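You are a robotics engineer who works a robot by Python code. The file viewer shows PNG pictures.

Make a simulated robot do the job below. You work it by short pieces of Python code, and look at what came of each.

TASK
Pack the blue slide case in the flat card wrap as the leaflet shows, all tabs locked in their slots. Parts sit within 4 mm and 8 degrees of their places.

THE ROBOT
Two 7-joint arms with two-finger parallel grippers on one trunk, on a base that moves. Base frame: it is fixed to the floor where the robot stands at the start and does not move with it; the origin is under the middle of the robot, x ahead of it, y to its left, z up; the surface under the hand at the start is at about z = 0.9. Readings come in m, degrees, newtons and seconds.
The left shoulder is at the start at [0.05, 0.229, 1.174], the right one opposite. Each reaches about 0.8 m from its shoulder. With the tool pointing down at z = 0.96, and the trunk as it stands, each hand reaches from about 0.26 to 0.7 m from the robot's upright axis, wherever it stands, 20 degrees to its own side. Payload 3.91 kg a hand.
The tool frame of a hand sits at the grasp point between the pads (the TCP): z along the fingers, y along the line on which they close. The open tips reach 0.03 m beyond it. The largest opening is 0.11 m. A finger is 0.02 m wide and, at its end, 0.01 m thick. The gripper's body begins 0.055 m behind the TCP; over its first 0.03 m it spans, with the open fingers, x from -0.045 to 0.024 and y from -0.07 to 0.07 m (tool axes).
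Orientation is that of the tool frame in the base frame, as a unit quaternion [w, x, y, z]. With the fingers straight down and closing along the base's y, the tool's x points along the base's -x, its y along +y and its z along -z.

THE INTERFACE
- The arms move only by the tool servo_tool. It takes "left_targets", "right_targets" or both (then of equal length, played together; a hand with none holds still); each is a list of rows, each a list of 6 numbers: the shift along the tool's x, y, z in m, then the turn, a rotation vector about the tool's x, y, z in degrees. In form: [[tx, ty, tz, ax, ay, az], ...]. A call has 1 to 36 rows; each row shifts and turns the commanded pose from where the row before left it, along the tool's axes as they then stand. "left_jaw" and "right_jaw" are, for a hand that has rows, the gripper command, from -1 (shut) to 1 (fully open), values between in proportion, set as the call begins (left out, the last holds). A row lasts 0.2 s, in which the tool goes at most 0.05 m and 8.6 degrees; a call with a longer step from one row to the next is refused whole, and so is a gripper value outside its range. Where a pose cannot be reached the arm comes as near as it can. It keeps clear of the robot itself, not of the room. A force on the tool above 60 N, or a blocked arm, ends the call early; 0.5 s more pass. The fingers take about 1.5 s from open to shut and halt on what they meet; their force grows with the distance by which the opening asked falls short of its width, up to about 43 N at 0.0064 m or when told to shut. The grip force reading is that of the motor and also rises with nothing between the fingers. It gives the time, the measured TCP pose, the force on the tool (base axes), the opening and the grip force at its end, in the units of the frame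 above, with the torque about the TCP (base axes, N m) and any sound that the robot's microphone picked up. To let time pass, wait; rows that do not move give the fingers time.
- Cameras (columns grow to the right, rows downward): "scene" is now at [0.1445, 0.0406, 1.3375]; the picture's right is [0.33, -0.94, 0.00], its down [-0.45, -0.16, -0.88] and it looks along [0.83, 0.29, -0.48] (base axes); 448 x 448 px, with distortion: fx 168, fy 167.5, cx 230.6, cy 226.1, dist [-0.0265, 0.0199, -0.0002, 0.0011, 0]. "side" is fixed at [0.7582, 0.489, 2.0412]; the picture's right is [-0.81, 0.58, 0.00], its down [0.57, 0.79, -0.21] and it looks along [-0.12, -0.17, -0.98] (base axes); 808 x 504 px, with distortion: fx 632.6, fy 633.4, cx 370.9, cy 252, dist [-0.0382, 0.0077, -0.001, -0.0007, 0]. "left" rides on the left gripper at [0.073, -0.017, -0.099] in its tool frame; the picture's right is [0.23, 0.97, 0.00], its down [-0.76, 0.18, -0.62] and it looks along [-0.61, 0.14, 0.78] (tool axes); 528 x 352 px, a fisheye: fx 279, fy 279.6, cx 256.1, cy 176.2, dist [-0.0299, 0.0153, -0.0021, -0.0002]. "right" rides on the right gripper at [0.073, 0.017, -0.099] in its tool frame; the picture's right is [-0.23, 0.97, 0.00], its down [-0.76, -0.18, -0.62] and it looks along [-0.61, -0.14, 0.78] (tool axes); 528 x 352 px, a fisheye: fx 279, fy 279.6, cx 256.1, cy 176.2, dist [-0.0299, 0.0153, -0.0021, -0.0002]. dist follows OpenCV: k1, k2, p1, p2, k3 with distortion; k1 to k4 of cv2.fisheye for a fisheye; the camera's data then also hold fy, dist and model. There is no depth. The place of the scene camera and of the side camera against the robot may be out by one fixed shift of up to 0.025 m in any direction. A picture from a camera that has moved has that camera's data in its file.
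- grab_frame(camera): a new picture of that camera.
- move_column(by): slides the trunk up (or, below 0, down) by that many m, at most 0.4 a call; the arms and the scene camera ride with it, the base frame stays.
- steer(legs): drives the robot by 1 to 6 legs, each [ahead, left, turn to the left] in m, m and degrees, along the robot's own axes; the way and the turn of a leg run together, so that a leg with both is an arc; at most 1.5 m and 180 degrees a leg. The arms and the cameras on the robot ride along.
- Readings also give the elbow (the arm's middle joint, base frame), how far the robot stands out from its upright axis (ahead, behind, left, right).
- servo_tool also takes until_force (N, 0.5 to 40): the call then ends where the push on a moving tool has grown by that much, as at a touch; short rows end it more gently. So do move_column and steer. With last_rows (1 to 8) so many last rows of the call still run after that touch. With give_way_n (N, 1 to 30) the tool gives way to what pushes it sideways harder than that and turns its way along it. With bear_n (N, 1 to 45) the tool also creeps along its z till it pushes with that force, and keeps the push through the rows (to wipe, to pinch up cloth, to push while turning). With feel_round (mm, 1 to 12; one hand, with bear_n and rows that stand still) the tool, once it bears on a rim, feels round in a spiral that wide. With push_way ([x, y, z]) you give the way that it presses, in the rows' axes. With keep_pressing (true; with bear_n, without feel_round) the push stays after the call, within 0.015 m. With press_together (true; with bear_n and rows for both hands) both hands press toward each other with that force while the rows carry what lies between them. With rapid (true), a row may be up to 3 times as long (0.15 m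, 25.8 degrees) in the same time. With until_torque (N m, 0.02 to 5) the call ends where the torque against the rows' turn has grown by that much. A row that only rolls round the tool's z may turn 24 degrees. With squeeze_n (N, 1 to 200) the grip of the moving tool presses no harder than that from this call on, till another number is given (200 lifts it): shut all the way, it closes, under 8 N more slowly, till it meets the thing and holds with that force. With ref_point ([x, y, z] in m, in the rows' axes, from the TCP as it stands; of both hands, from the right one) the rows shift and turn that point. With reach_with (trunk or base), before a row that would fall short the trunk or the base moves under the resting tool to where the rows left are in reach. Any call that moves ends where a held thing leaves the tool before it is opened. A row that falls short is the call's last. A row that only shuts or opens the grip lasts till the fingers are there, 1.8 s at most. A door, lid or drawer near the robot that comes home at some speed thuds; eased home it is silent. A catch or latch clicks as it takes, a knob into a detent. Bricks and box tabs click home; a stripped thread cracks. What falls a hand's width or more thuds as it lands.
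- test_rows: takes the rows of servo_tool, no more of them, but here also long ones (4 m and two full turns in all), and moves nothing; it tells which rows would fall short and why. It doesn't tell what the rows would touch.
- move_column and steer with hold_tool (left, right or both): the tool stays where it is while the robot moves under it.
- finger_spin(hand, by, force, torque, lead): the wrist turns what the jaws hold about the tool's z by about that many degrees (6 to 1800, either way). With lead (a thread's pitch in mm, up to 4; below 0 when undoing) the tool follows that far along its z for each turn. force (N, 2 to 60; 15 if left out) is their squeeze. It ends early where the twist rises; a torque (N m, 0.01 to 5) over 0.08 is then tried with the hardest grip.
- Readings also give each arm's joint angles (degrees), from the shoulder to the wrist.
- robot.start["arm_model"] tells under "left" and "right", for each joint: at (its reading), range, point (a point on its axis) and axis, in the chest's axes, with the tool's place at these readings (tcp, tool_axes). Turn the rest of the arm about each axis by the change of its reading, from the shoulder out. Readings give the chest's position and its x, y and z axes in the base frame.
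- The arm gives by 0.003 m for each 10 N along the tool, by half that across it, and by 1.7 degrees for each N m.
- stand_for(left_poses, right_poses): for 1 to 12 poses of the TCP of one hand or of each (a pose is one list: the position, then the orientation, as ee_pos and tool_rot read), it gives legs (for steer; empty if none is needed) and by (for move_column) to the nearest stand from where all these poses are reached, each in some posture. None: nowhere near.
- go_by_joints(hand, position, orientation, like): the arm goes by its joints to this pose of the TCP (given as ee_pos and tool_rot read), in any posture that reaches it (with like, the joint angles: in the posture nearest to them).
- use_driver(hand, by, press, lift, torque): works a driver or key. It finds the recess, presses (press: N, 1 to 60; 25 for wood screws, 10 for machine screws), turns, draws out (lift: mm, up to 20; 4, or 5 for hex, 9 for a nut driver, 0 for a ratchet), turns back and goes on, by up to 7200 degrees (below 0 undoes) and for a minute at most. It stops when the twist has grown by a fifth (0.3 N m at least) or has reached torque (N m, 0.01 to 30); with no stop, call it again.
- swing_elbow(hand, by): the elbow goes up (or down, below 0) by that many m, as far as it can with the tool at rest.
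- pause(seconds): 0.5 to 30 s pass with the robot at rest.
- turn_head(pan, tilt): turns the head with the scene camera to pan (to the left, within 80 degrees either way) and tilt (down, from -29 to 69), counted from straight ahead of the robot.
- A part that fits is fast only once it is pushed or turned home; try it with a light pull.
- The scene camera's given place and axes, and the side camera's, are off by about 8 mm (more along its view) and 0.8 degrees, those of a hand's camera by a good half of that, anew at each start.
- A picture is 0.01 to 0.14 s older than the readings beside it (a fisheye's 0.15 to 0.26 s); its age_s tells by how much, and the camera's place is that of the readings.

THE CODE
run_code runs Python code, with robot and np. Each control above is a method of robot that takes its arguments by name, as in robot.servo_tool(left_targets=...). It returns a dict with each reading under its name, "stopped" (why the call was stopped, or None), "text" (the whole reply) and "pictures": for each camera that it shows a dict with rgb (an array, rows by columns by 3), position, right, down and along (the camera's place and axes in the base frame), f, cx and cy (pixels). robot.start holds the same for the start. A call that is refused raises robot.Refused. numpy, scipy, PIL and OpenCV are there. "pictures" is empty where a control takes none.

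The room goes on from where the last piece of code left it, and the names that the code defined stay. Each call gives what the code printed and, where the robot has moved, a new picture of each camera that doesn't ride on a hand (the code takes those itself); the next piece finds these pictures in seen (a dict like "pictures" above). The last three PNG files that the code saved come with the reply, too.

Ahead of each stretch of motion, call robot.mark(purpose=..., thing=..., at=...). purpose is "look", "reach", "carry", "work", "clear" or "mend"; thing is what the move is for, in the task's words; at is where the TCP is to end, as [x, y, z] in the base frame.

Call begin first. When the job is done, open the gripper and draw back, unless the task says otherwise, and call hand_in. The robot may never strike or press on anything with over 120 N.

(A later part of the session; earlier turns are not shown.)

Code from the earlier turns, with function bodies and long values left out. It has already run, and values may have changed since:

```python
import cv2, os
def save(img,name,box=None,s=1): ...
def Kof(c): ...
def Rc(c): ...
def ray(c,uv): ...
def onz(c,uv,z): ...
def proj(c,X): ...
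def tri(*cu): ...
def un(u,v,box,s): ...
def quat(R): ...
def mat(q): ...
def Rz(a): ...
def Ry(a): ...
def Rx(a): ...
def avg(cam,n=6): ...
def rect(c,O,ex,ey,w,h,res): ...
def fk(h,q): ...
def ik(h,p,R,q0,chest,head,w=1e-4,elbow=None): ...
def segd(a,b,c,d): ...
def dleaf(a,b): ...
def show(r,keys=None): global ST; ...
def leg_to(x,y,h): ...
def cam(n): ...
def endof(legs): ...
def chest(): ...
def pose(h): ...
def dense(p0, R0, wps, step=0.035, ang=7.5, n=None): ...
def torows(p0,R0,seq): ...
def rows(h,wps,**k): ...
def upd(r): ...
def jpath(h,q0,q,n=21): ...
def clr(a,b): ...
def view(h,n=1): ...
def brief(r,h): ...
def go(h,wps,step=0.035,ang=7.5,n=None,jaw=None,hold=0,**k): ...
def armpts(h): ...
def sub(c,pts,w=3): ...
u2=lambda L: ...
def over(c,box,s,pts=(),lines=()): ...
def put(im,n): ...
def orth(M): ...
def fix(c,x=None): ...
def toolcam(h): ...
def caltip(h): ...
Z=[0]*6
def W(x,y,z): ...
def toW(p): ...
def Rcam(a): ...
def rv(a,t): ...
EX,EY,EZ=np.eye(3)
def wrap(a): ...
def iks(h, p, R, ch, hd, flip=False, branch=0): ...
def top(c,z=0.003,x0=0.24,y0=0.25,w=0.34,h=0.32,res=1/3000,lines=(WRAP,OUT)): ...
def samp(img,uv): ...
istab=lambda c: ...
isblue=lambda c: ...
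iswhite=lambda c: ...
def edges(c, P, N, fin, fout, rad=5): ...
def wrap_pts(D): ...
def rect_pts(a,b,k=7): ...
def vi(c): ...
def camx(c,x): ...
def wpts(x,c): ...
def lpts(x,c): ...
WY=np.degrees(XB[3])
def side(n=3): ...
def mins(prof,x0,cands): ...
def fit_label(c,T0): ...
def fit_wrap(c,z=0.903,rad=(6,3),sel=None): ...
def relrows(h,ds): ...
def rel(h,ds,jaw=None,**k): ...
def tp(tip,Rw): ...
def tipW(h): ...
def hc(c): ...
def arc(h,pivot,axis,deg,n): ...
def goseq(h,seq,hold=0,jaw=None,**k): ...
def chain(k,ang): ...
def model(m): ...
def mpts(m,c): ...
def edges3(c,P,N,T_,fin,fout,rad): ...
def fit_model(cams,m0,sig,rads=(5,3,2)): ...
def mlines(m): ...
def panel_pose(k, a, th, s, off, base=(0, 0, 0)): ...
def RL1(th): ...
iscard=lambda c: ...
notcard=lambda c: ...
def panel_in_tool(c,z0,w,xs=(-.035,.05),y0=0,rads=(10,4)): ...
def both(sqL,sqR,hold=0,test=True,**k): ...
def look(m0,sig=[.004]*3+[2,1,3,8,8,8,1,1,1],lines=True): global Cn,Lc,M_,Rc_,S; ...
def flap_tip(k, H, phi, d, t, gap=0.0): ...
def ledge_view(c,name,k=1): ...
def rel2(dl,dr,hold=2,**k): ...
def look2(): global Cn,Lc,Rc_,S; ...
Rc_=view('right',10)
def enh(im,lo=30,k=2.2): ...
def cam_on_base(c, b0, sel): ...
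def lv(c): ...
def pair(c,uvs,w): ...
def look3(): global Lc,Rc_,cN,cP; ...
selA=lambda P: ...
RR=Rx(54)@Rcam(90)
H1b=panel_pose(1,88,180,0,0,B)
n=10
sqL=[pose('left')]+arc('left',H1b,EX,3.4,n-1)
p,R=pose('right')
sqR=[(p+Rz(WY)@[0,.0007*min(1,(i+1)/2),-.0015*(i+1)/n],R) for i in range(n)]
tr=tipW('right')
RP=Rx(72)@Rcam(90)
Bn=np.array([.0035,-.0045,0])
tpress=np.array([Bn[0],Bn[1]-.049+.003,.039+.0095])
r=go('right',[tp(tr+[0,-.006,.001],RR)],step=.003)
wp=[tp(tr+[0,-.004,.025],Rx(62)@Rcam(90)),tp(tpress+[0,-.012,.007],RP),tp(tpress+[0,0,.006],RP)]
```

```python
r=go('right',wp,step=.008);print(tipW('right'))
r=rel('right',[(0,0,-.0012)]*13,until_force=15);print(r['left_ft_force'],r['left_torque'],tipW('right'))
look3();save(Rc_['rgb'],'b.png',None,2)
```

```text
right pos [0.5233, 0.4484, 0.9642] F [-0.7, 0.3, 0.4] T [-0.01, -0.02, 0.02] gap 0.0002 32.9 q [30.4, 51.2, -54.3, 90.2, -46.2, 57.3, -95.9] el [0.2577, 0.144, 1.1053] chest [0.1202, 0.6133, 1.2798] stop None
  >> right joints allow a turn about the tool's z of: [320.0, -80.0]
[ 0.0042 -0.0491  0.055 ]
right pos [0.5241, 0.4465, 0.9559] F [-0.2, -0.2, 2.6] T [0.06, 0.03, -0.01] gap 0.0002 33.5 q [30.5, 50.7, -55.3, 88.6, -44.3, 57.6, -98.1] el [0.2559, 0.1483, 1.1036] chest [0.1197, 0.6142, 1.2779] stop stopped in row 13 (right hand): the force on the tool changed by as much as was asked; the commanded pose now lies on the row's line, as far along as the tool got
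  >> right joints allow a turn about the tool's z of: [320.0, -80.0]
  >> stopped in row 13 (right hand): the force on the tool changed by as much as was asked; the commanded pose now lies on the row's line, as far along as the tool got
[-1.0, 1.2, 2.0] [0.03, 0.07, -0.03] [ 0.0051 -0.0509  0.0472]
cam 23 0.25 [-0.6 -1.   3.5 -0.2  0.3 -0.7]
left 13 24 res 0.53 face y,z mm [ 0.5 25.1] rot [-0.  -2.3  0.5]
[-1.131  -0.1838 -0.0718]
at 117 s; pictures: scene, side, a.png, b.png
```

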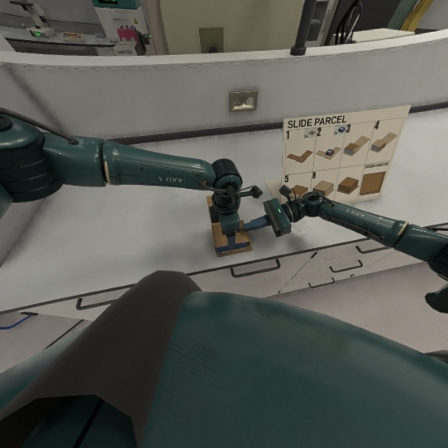

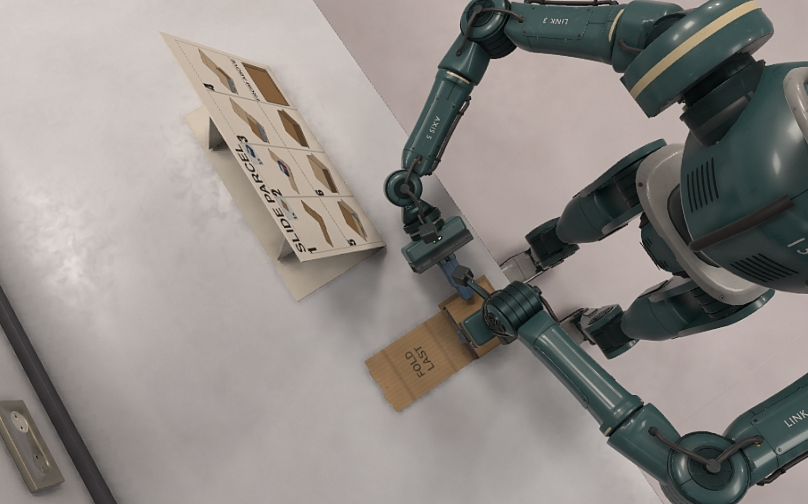

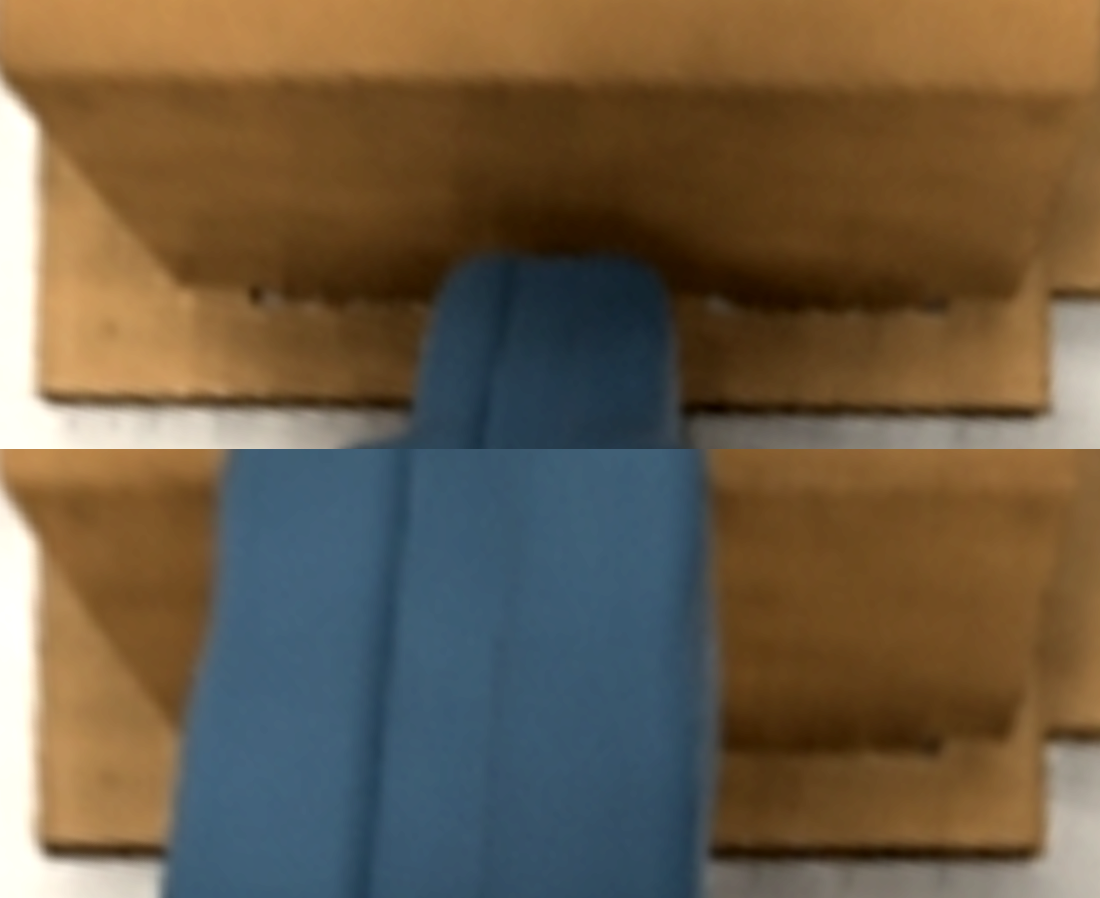

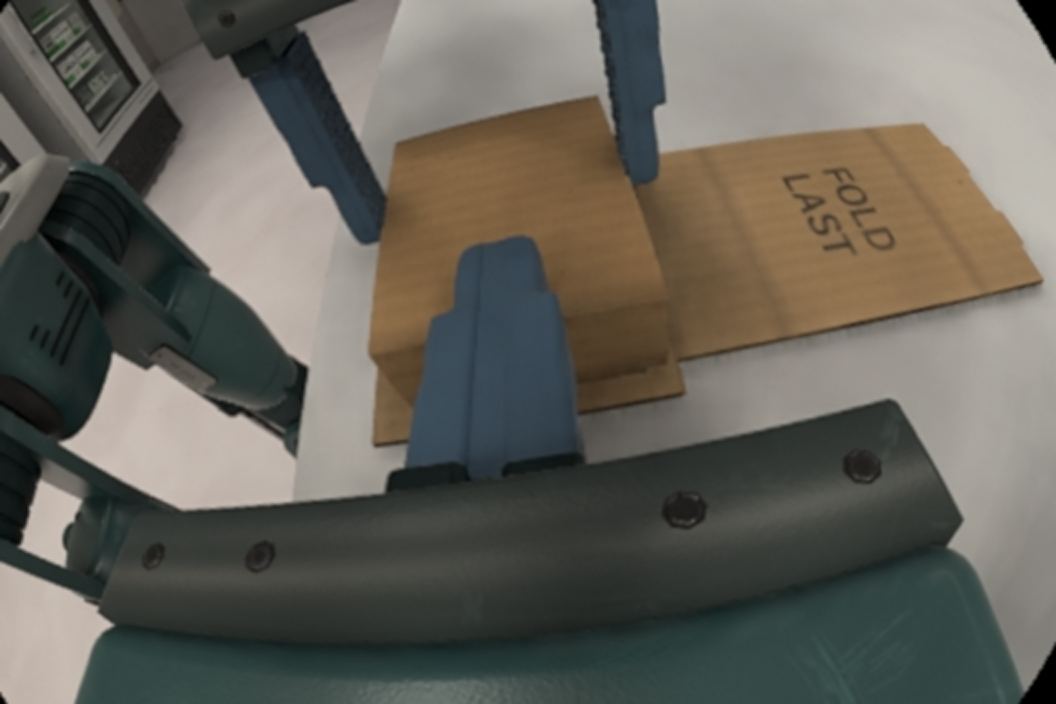

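```python
tr=tipW('right')
r=go('right',[tp(tr+[0,-.002,.006],RP),tp(tr+[0,-.055,.012],Rx(66)@Rcam(90))],step=.01,hold=2);print(r['left_ft_force'],r['left_torque'])
A_=view('right',8)
robot.mark(purpose='work',thing='card wrap, light pull on the first lock',at=(pose('left')[0]+[0,0,.002]).tolist())
n=4;sq=[(p+[0,0,.0018*(i+1)/n],R) for i,(p,R) in enumerate(arc('left',tipW('left'),EX,-0.8,n))]
r=goseq('left',sq,hold=3)
B_=view('right',8)
def flow(A_,B_,pts,w=9):
    g=lambda c:cv2.cvtColor(c['rgb'],cv2.COLOR_RGB2GRAY);uv=proj(fix(A_),[W(*p) for p in pts]).astype(np.float32)
    u2_,st,_=cv2.calcOpticalFlowPyrLK(g(A_),g(B_),uv.reshape(-1,1,2),None,winSize=(2*w+1,2*w+1),maxLevel=1)
    print(np.c_[uv,u2_.reshape(-1,2)-uv].round(2))
flow(A_,B_,[Bn+[-.056,-.065,.002],Bn+[.045,-.065,.002],Bn+[-.042,-.054,.038],Bn+[-.042,.052,.038],Bn+[.21,-.053,.002]],6)
put(enh(np.vstack([over(A_,(170,70,370,160),5.4),over(B_,(170,70,370,160),5.4)]),20,1.7),'a.png')
```

```text
right pos [0.5205, 0.393, 0.9718] F [-0.1, -0.4, -0.3] T [0.01, 0.01, -0.02] gap 0.0002 33.6 q [32.9, 58.9, -55.0, 91.8, -47.1, 59.8, -93.8] el [0.2429, 0.1193, 1.14] chest [0.1201, 0.614, 1.2783] stop None
  >> right joints allow a turn about the tool's z of: [310.0, -80.0]
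[-1.4, 0.2, 1.8] [-0.01, 0.02, -0.01]
left pos [0.526, 0.5263, 0.9652] F [-0.6, 0.1, -0.1] T [-0.01, -0.01, 0.01] gap 0.0826 41.5 q [88.4, 1.5, -110.9, 85.1, -89.8, 67.3, -4.8] el [0.4946, 0.8091, 1.2637] chest [0.1215, 0.6138, 1.2775] stop None
  >> left joints allow a turn about the tool's z of: [160.0, -170.0]
tip [ 0.0042 -0.0006  0.0352]
[[197.05 152.16   0.77   0.74]
 [322.63 125.77   1.65   0.46]
 [196.29 110.11   0.4   -0.61]
 [200.48  30.52   0.5   -0.29]
 [480.5   90.29   1.12   0.7 ]]
at 121 s; pictures: scene, side, a.png
```

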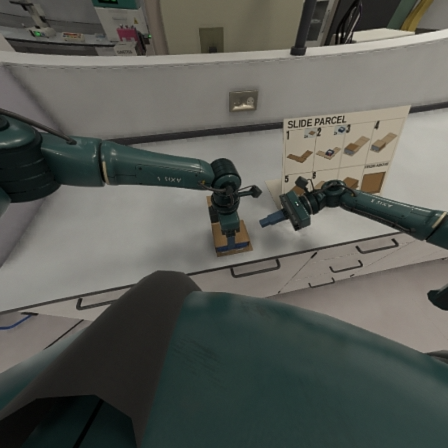

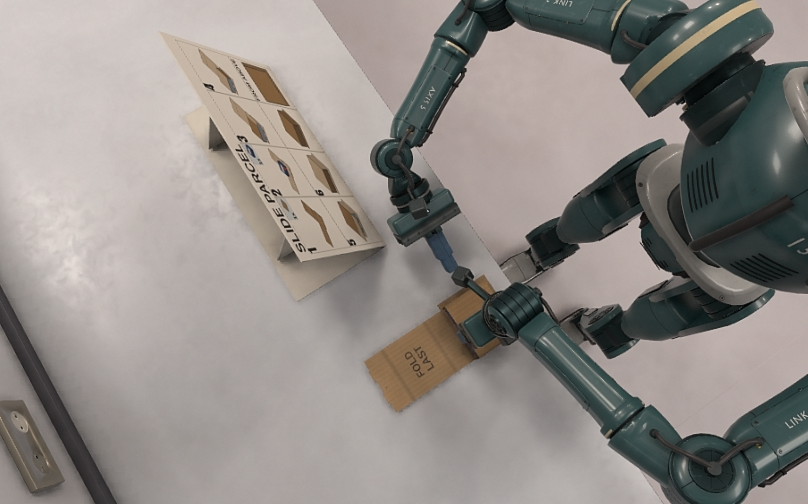

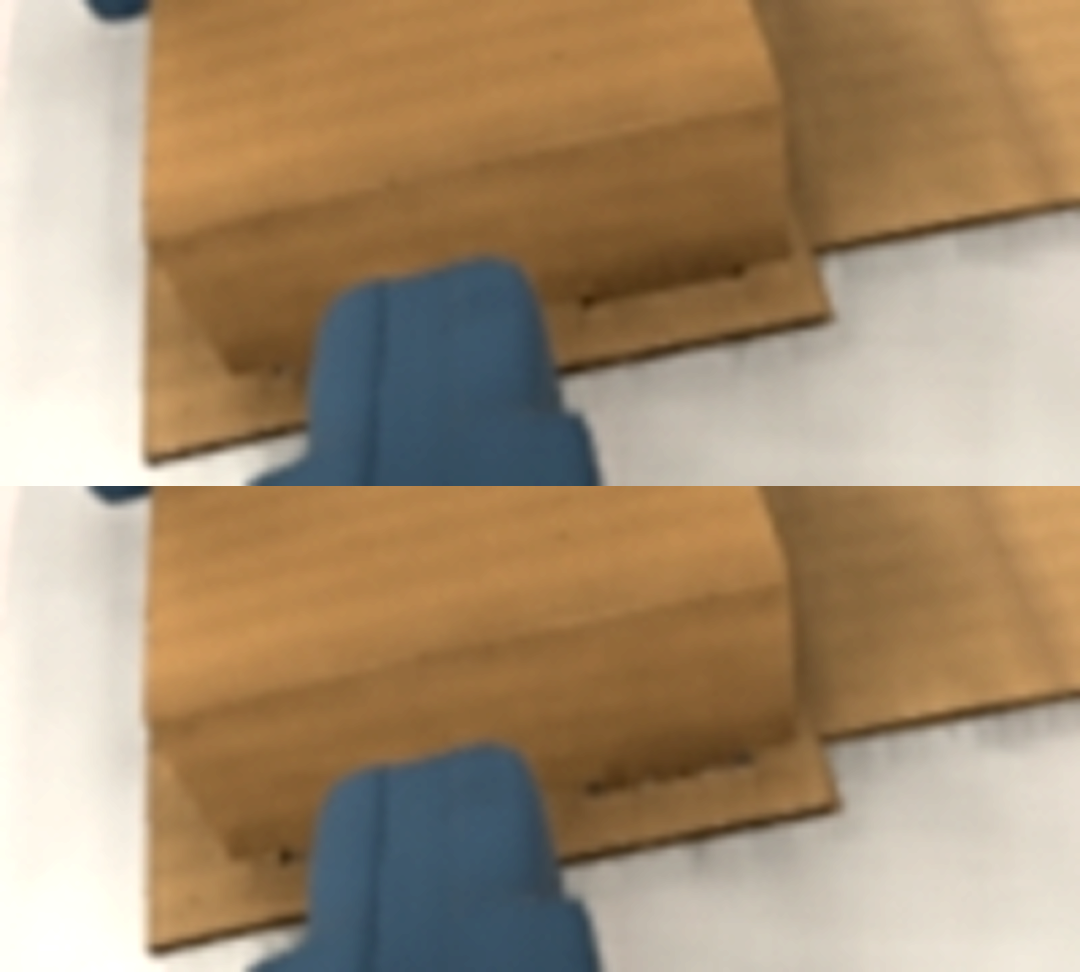

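```python
r=robot.pause(seconds=3);brief(r,'left')
C_=view('right',8);flow(B_,C_,[Bn+[-.056,-.065,.002],Bn+[.045,-.065,.002],Bn+[-.042,-.054,.038],Bn+[-.042,.052,.038],Bn+[.21,-.053,.002]],6)
robot.mark(purpose='work',thing='tabs of the FOLD FIRST arm',at=tp(tpress,RP)[0].tolist())
n=4;sqL=[(p+[0,0,-.0018*(i+1)/n],R) for i,(p,R) in enumerate(arc('left',tipW('left'),EX,1.0,n))]
sqR=dense(*pose('right'),[tp(tr+[0,0,.005],RP)],n=6);sqL+=[sqL[-1]]*2
r=both(sqL,sqR)
pw=(pose('right')[1].T@[0,0,-1.]).tolist()
r=robot.servo_tool(right_targets=[Z]*8,bear_n=25,push_way=pw);brief(r,'right');print(tipW('right'),r['left_ft_force'],r['left_torque'])
D_=view('right',5);save(D_['rgb'],'a.png',None,2)
```

```text
left pos [0.526, 0.5263, 0.965] F [0.0, -0.3, -0.1] T [-0.05, -0.07, 0.0] gap 0.0826 41.8 q [88.4, 1.5, -110.9, 85.2, -89.9, 67.2, -4.8] el [0.4946, 0.8091, 1.2637] chest [0.1215, 0.6139, 1.2775] stop None
[[195.76 152.63   0.23   0.06]
 [321.74 126.16  -0.09   0.14]
 [194.89 110.49   0.04  -0.07]
 [199.41  30.58  -0.04   0.23]
 [480.31  90.53   0.24   0.04]]
left pos [0.528, 0.5241, 0.9641] F [0.0, 0.8, 2.8] T [-0.18, 0.01, -0.05] gap 0.0826 42.3 q [88.4, 0.8, -111.0, 84.4, -89.7, 67.8, -4.9] el [0.4931, 0.8082, 1.2611] chest [0.1212, 0.614, 1.2775] stop None
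  >> left joints allow a turn about the tool's z of: [160.0, -170.0]
  >> right joints allow a turn about the tool's z of: [320.0, -80.0]
right pos [0.5234, 0.447, 0.9632] F [0.1, 0.9, -0.5] T [-0.01, 0.01, 0.03] gap 0.0002 33.1 q [30.6, 51.6, -54.8, 90.6, -46.0, 56.7, -96.0] el [0.2561, 0.1419, 1.1084] chest [0.1212, 0.614, 1.2775] stop None
  >> left joints allow a turn about the tool's z of: [160.0, -170.0]
  >> right joints allow a turn about the tool's z of: [320.0, -80.0]
tips [ 0.0064 -0.0024  0.0341] [ 0.0045 -0.0506  0.0539]
right pos [0.5256, 0.4488, 0.9568] F [0.5, -0.4, 24.2] T [0.65, -0.05, -0.01] gap 0.0002 33.4 q [29.5, 49.9, -53.9, 88.0, -44.6, 57.9, -99.1] el [0.2572, 0.1489, 1.0976] chest [0.1197, 0.6138, 1.2789] stop None
  >> right joints allow a turn about the tool's z of: [320.0, -80.0]
[ 0.0068 -0.0484  0.0484] [3.6, 0.2, 1.9] [-0.16, 0.04, -0.09]
at 127 s; pictures: scene, side, a.png
```

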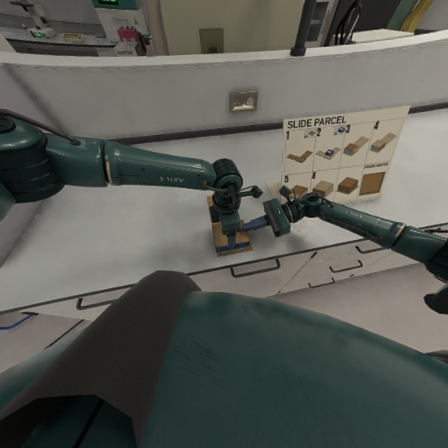

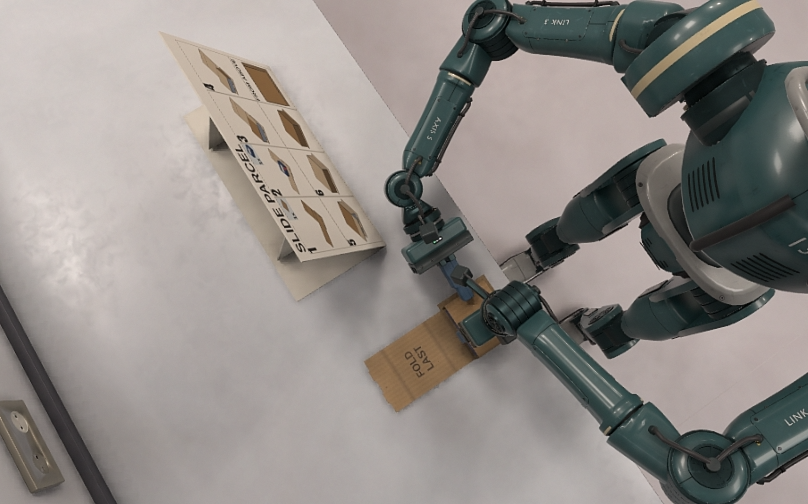

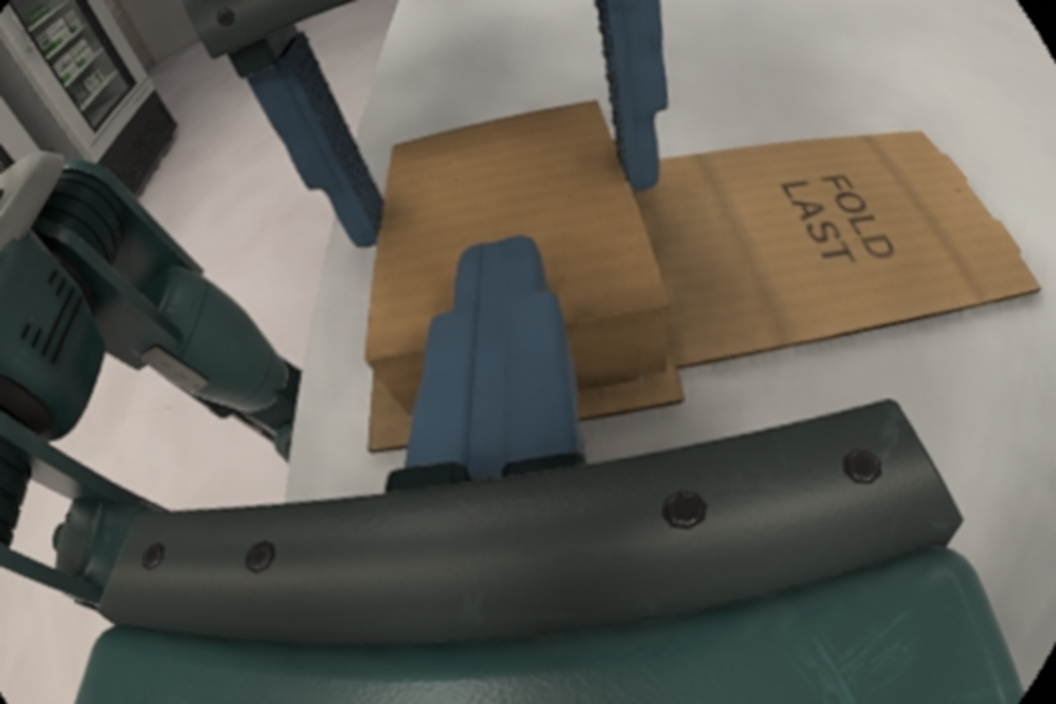

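```python
robot.mark(purpose='clear',thing='FOLD FIRST arm of the card wrap',at=(pose('left')[0]+[0,0.01,.03]).tolist())
r=robot.servo_tool(left_targets=[Z],left_jaw=1);brief(r,'left')
r=rel2([(0,.002,.004)]*8,[(0,0,.0011)]*8,hold=4)
E_=view('right',6);EL=view('left',3)
flow(D_,E_,[Bn+[-.056,-.065,.002],Bn+[.045,-.065,.002],Bn+[-.042,-.054,.038],Bn+[-.042,.052,.038]],6)
put(enh(np.vstack([over(D_,(170,135,370,235),5),over(E_,(170,135,370,235),5)]),20,1.7),'a.png');save(EL['rgb'],'b.png',None,2)
```

```text
left pos [0.5272, 0.5244, 0.9627] F [0.5, 0.5, 0.7] T [-0.01, 0.02, 0.01] gap 0.11 0.0 q [88.2, 0.8, -111.1, 84.1, -89.8, 67.7, -5.0] el [0.4927, 0.8071, 1.2626] chest [0.1195, 0.6139, 1.2789] stop None
  >> left joints allow a turn about the tool's z of: [160.0, -190.0]
left pos [0.5289, 0.5392, 0.9952] F [-0.6, -0.1, -0.7] T [-0.02, 0.0, 0.02] gap 0.11 0.0 q [91.8, 4.5, -109.2, 89.1, -87.9, 69.9, -4.7] el [0.4944, 0.8269, 1.2822] chest [0.1209, 0.6147, 1.2786] stop None
  >> left joints allow a turn about the tool's z of: [160.0, -180.0]
  >> right joints allow a turn about the tool's z of: [320.0, -80.0]
right pos [0.5244, 0.4473, 0.9564] F [0.4, -0.4, 7.8] T [0.21, 0.0, -0.01] gap 0.0002 33.0 q [30.0, 50.7, -54.5, 89.3, -45.8, 57.1, -97.3] el [0.258, 0.1487, 1.1024] chest [0.1209, 0.6147, 1.2786] stop None
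  >> left joints allow a turn about the tool's z of: [160.0, -180.0]
  >> right joints allow a turn about the tool's z of: [320.0, -80.0]
tips [0.0066 0.0128 0.0652] [ 0.0055 -0.0502  0.0473]
[[183.76 221.7    2.93  -1.78]
 [339.71 196.78   2.74  -2.36]
 [181.2  173.76   2.93  -1.14]
 [196.46  69.43   8.29  -5.35]]
at 132 s; pictures: scene, side, a.png, b.png
```

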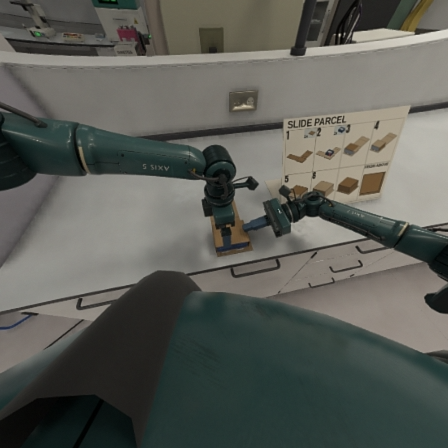

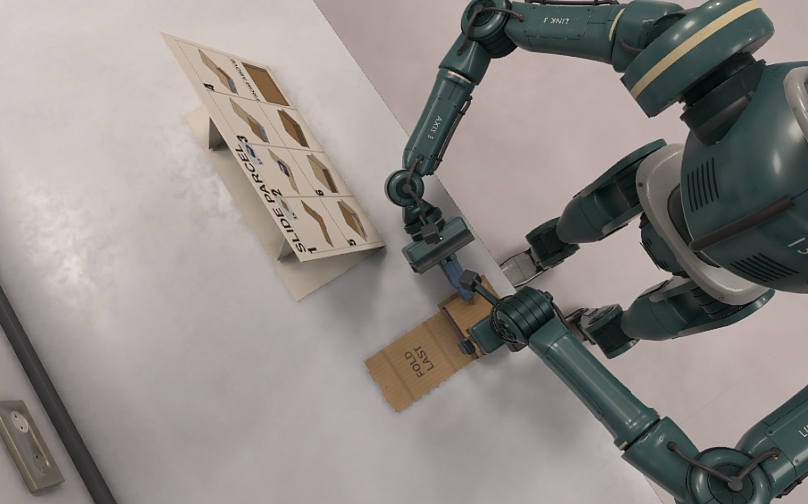

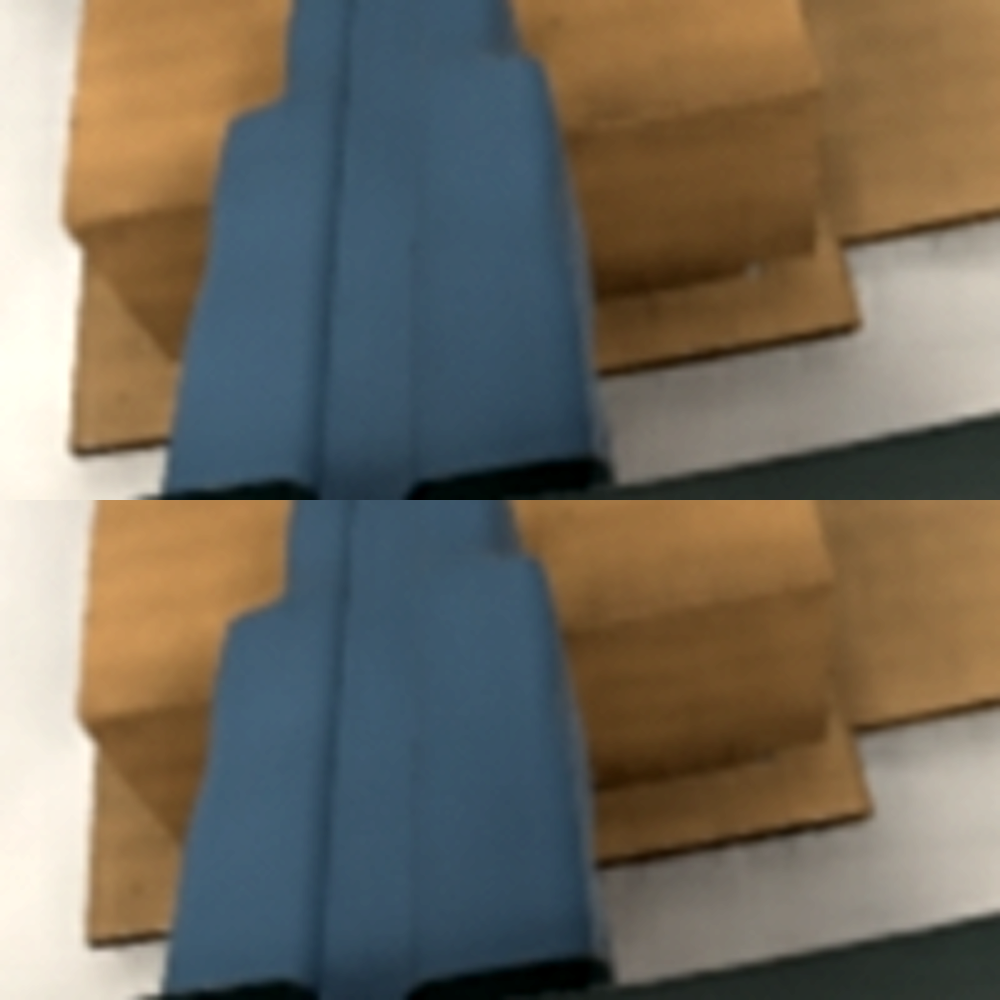

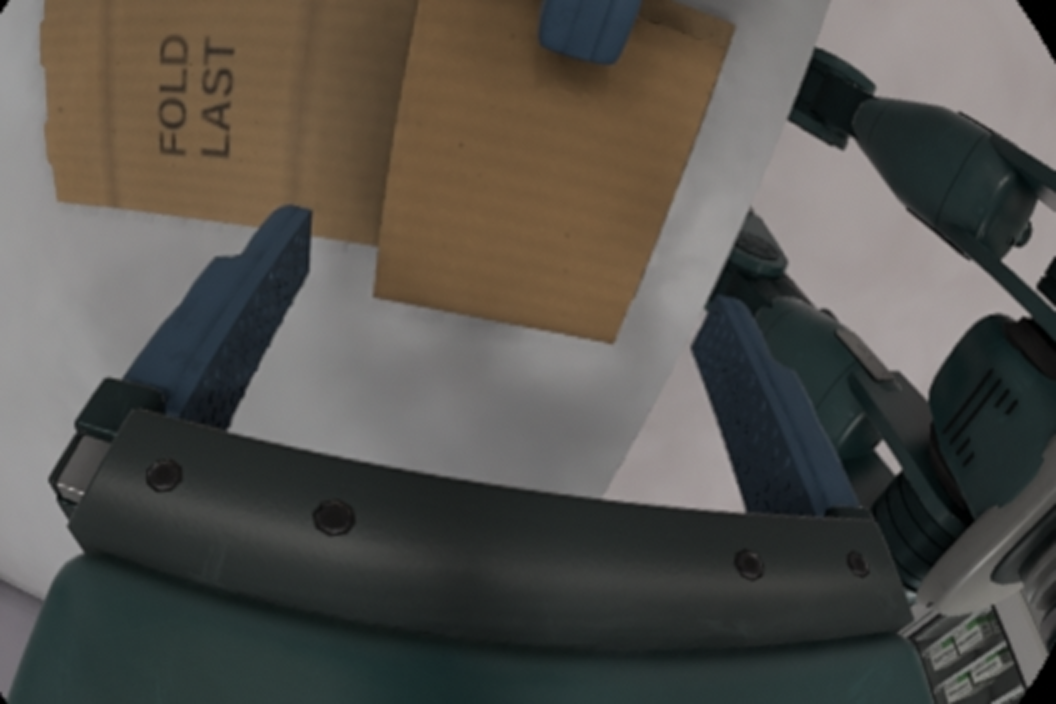

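```python
n=16;p,R=pose('right');sqR=[(p+[0,0,.006*min(1,(i+1)/8)],R) for i in range(n)]
LW=tp((0.01,.32,.12),RL1(108))
robot.mark(purpose='clear',thing='FOLD FIRST arm of the card wrap',at=LW[0].tolist())
sqL=dense(*pose('left'),[LW],n=n)
r=both(sqL,sqR,hold=3)
F_=view('right',6);FL=view('left',3)
flow(E_,F_,[Bn+[-.056,-.065,.002],Bn+[.045,-.065,.002],Bn+[-.042,-.054,.038],Bn+[-.042,.052,.038]],6)
put(enh(np.vstack([over(E_,(170,135,370,235),5),over(F_,(170,135,370,235),5)]),20,1.7),'a.png');save(FL['rgb'],'b.png',None,2)
Cn=avg('scene',10);put(enh(over(Cn,(200,205,270,262),16),20,1.6),'c.png')
```

```text
left pos [0.5436, 0.8752, 1.0293] F [0.0, -0.4, -0.4] T [0.01, -0.02, -0.01] gap 0.11 0.1 q [57.0, 74.5, -83.8, 88.8, -18.6, 67.0, -111.1] el [0.2866, 1.1281, 1.2231] chest [0.1216, 0.6138, 1.2766] stop None
  >> left joints allow a turn about the tool's z of: [60.0, -300.0]
  >> right joints allow a turn about the tool's z of: [320.0, -80.0]
right pos [0.5242, 0.4482, 0.9575] F [-0.2, -1.0, 0.7] T [0.04, -0.02, -0.02] gap 0.0002 33.1 q [30.4, 51.4, -54.7, 90.5, -46.3, 56.7, -96.1] el [0.2562, 0.1438, 1.107] chest [0.1216, 0.6138, 1.2766] stop None
  >> left joints allow a turn about the tool's z of: [60.0, -300.0]
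  >> right joints allow a turn about the tool's z of: [320.0, -80.0]
tips [0.0084 0.3211 0.1199] [ 0.0053 -0.0494  0.0481]
[[185.88 219.6    2.34  -0.9 ]
 [339.35 193.7    1.27  -1.21]
 [182.85 172.99   2.46  -0.39]
 [196.12  67.78   2.9   33.03]]
at 136 s; pictures: scene, side, a.png, b.png, c.png
```

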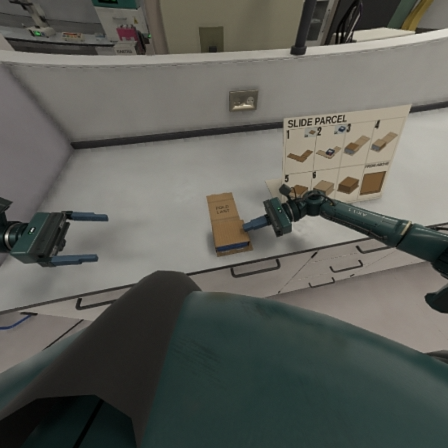

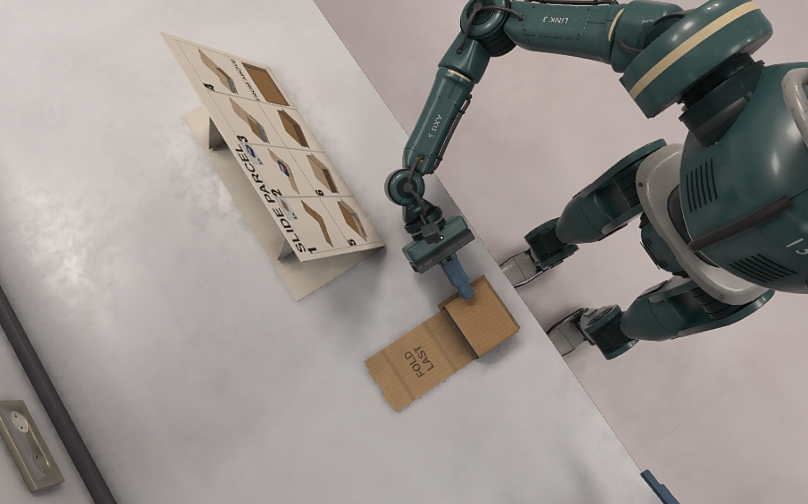

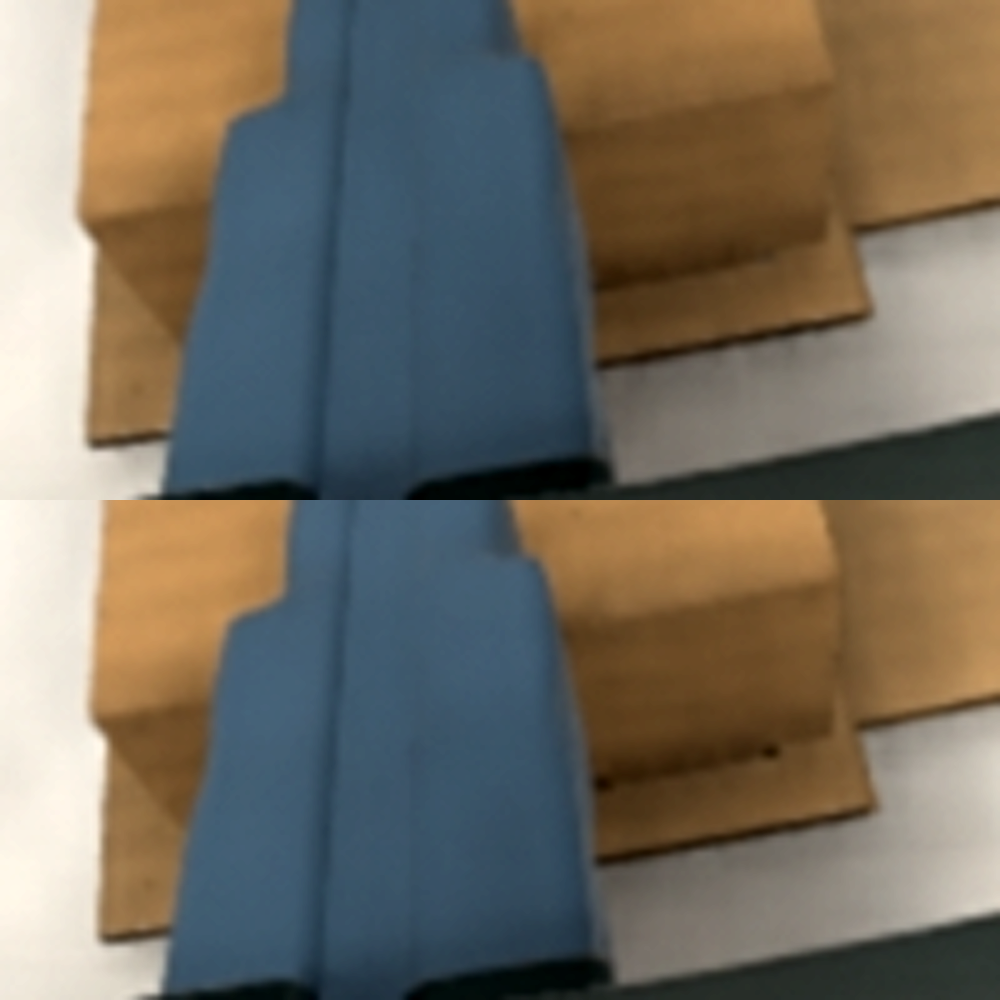

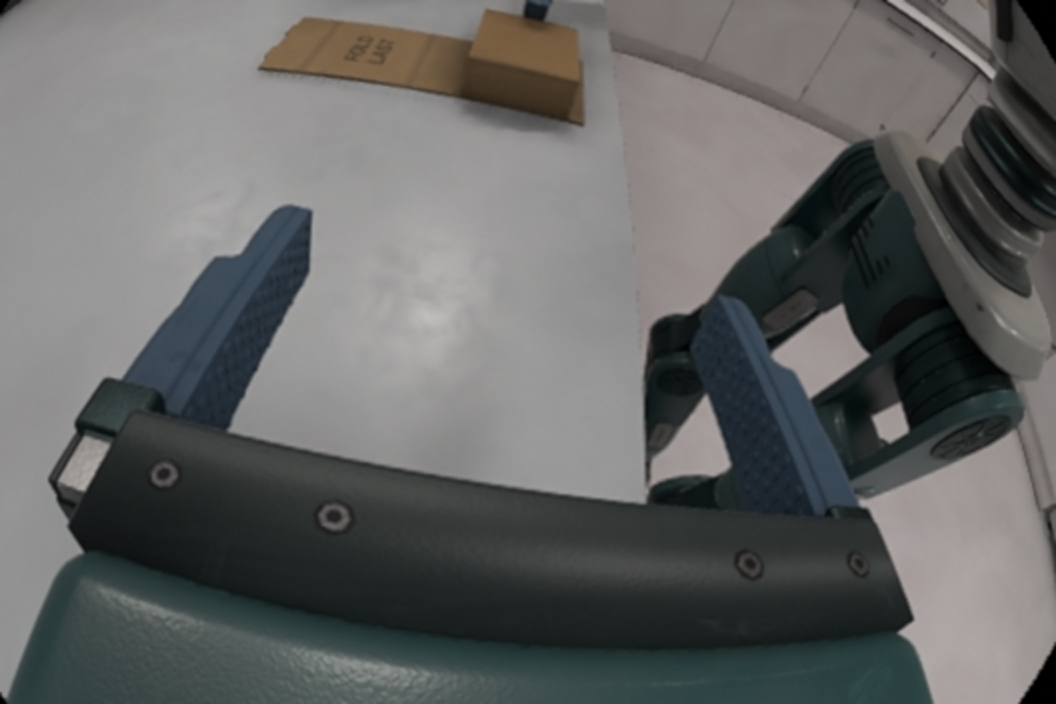

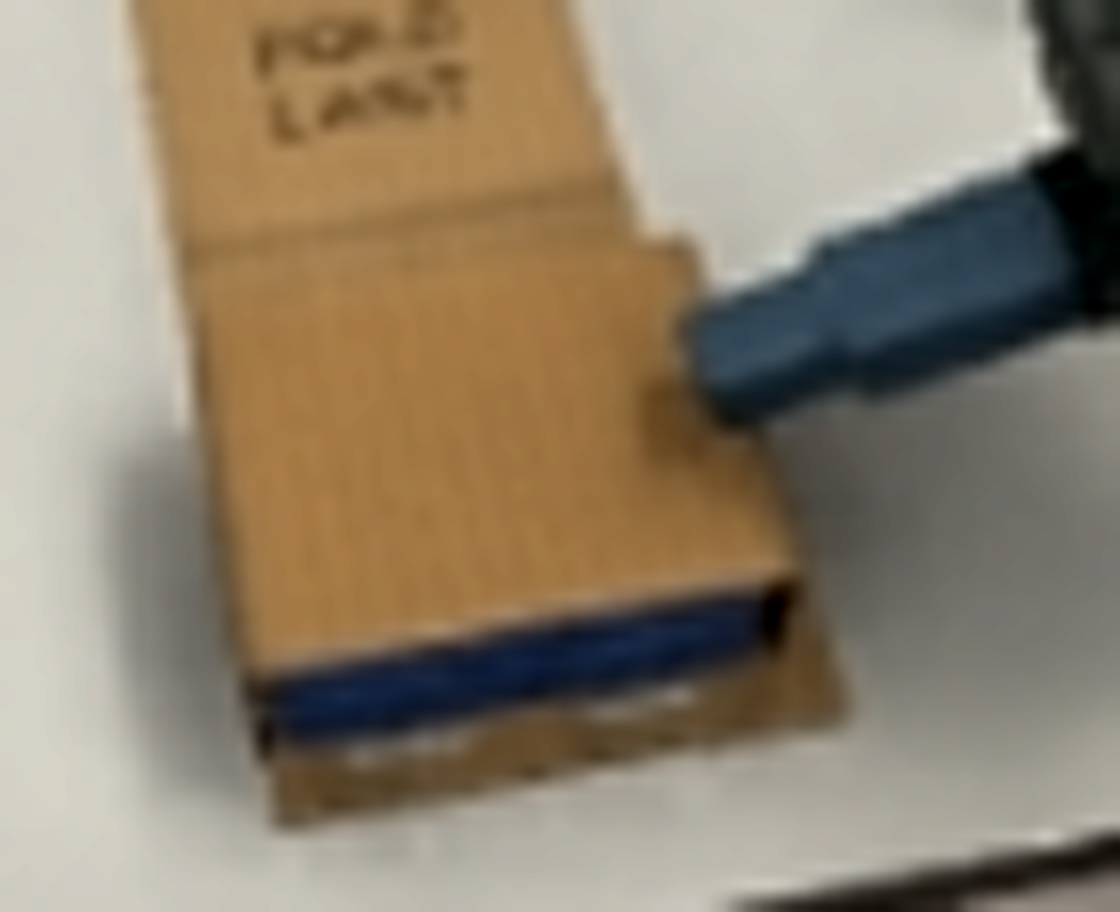

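```python
r=rel('right',[(0,0,.0008)]*3+[(0,0,0)]*6)
G_=view('right',6)
PT=[Bn+[-.056,-.065,.002],Bn+[.045,-.065,.002],Bn+[-.042,-.054,.038],Bn+[.042,-.054,.003]]
flow(F_,G_,PT,6)
put(enh(np.vstack([over(F_,(170,135,370,235),5),over(G_,(170,135,370,235),5)]),20,1.7),'a.png')
S=side();v=fit_wrap(S,sel=lambda P:(P[:,0]>0.05));print(tipW('right'))
```

```text
right pos [0.5223, 0.4475, 0.9612] F [0.5, -0.8, 0.3] T [-0.01, 0.0, 0.03] gap 0.0002 33.2 q [30.5, 51.7, -54.6, 91.0, -46.3, 56.5, -95.6] el [0.2564, 0.1421, 1.108] chest [0.1216, 0.6137, 1.2766] stop None
  >> right joints allow a turn about the tool's z of: [320.0, -80.0]
[[189.5  221.37   1.98   1.93]
 [342.37 195.41   0.41   2.35]
 [186.66 175.74   2.24   2.39]
 [334.03 180.55   0.33   2.66]]
wrap fit 39 0.37 shift mm [ 4.3 -5.9] yaw 0.31
[ 0.0034 -0.0501  0.0518]
at 137 s; pictures: scene, side, a.png
```

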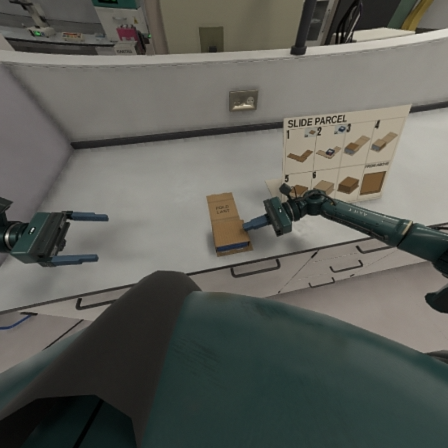

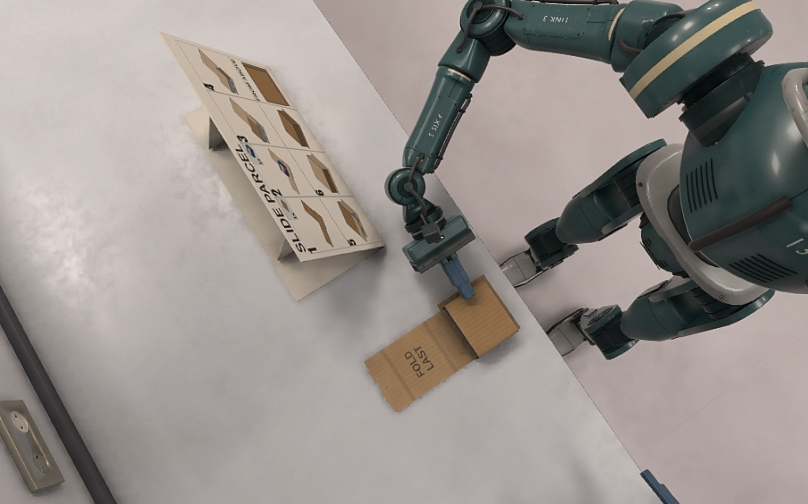

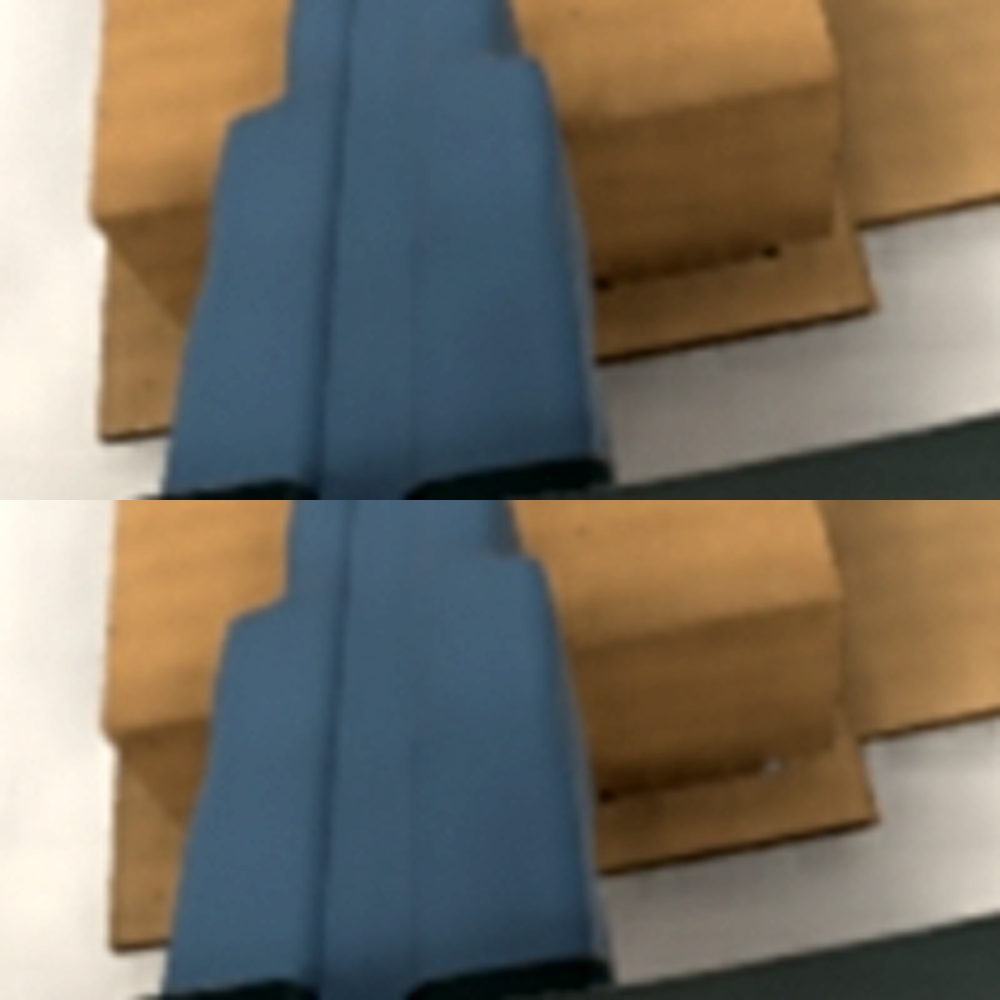

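```python
Bn=np.array([.0043,-.0059,0]);yb=0.31
g2=Bn+Rz(yb)@[.0836+.072,-.0008,0]
wp=[tp((.012,-.05,.075),Rz(-8)@Rx(60)@Rcam(88)),tp((.11,-.02,.07),Rx(15)@Rcam(22)),tp(g2+[0,0,.035],Rcam(yb+2)),tp(g2+[0,0,.012],Rcam(yb))]
print(min(clr(a,b) for a,b in dense(*pose('right'),wp)))
t=robot.test_rows(right_targets=rows('right',wp,step=.018))['text'];print(t)
if t.startswith('every'):
    robot.mark(purpose='reach',thing='FOLD LAST arm of the card wrap',at=tp(g2,Rcam(0))[0].tolist())
    r=go('right',wp,step=.018,jaw=.11,hold=2);print(tipW('right'))
    Rc_=view('right',3);vR=panel_in_tool(Rc_,0.038,0.1045,xs=(-.06,.04));save(Rc_['rgb'],'a.png',None,2)
Cn=avg('scene',6);put(enh(over(Cn,(200,205,270,262),16),20,1.6),'c.png')
```

```text
0.06588049885899432
every row is in reach
right pos [0.6817, 0.5148, 0.943] F [-0.3, -0.3, -0.2] T [0.01, -0.01, -0.01] gap 0.1096 0.1 q [73.4, 9.3, -88.3, 53.6, -102.5, 79.7, 43.2] el [0.4504, 0.3336, 1.1883] chest [0.1214, 0.613, 1.2778] stop None
  >> right joints allow a turn about the tool's z of: [130.0, -210.0]
[ 0.16   -0.0053  0.013 ]
right 24 24 res 0.3 face y,z mm [ 2.5 36.7] rot [-0.   0.9  0.5]
at 142 s; pictures: scene, side, a.png, c.png
```

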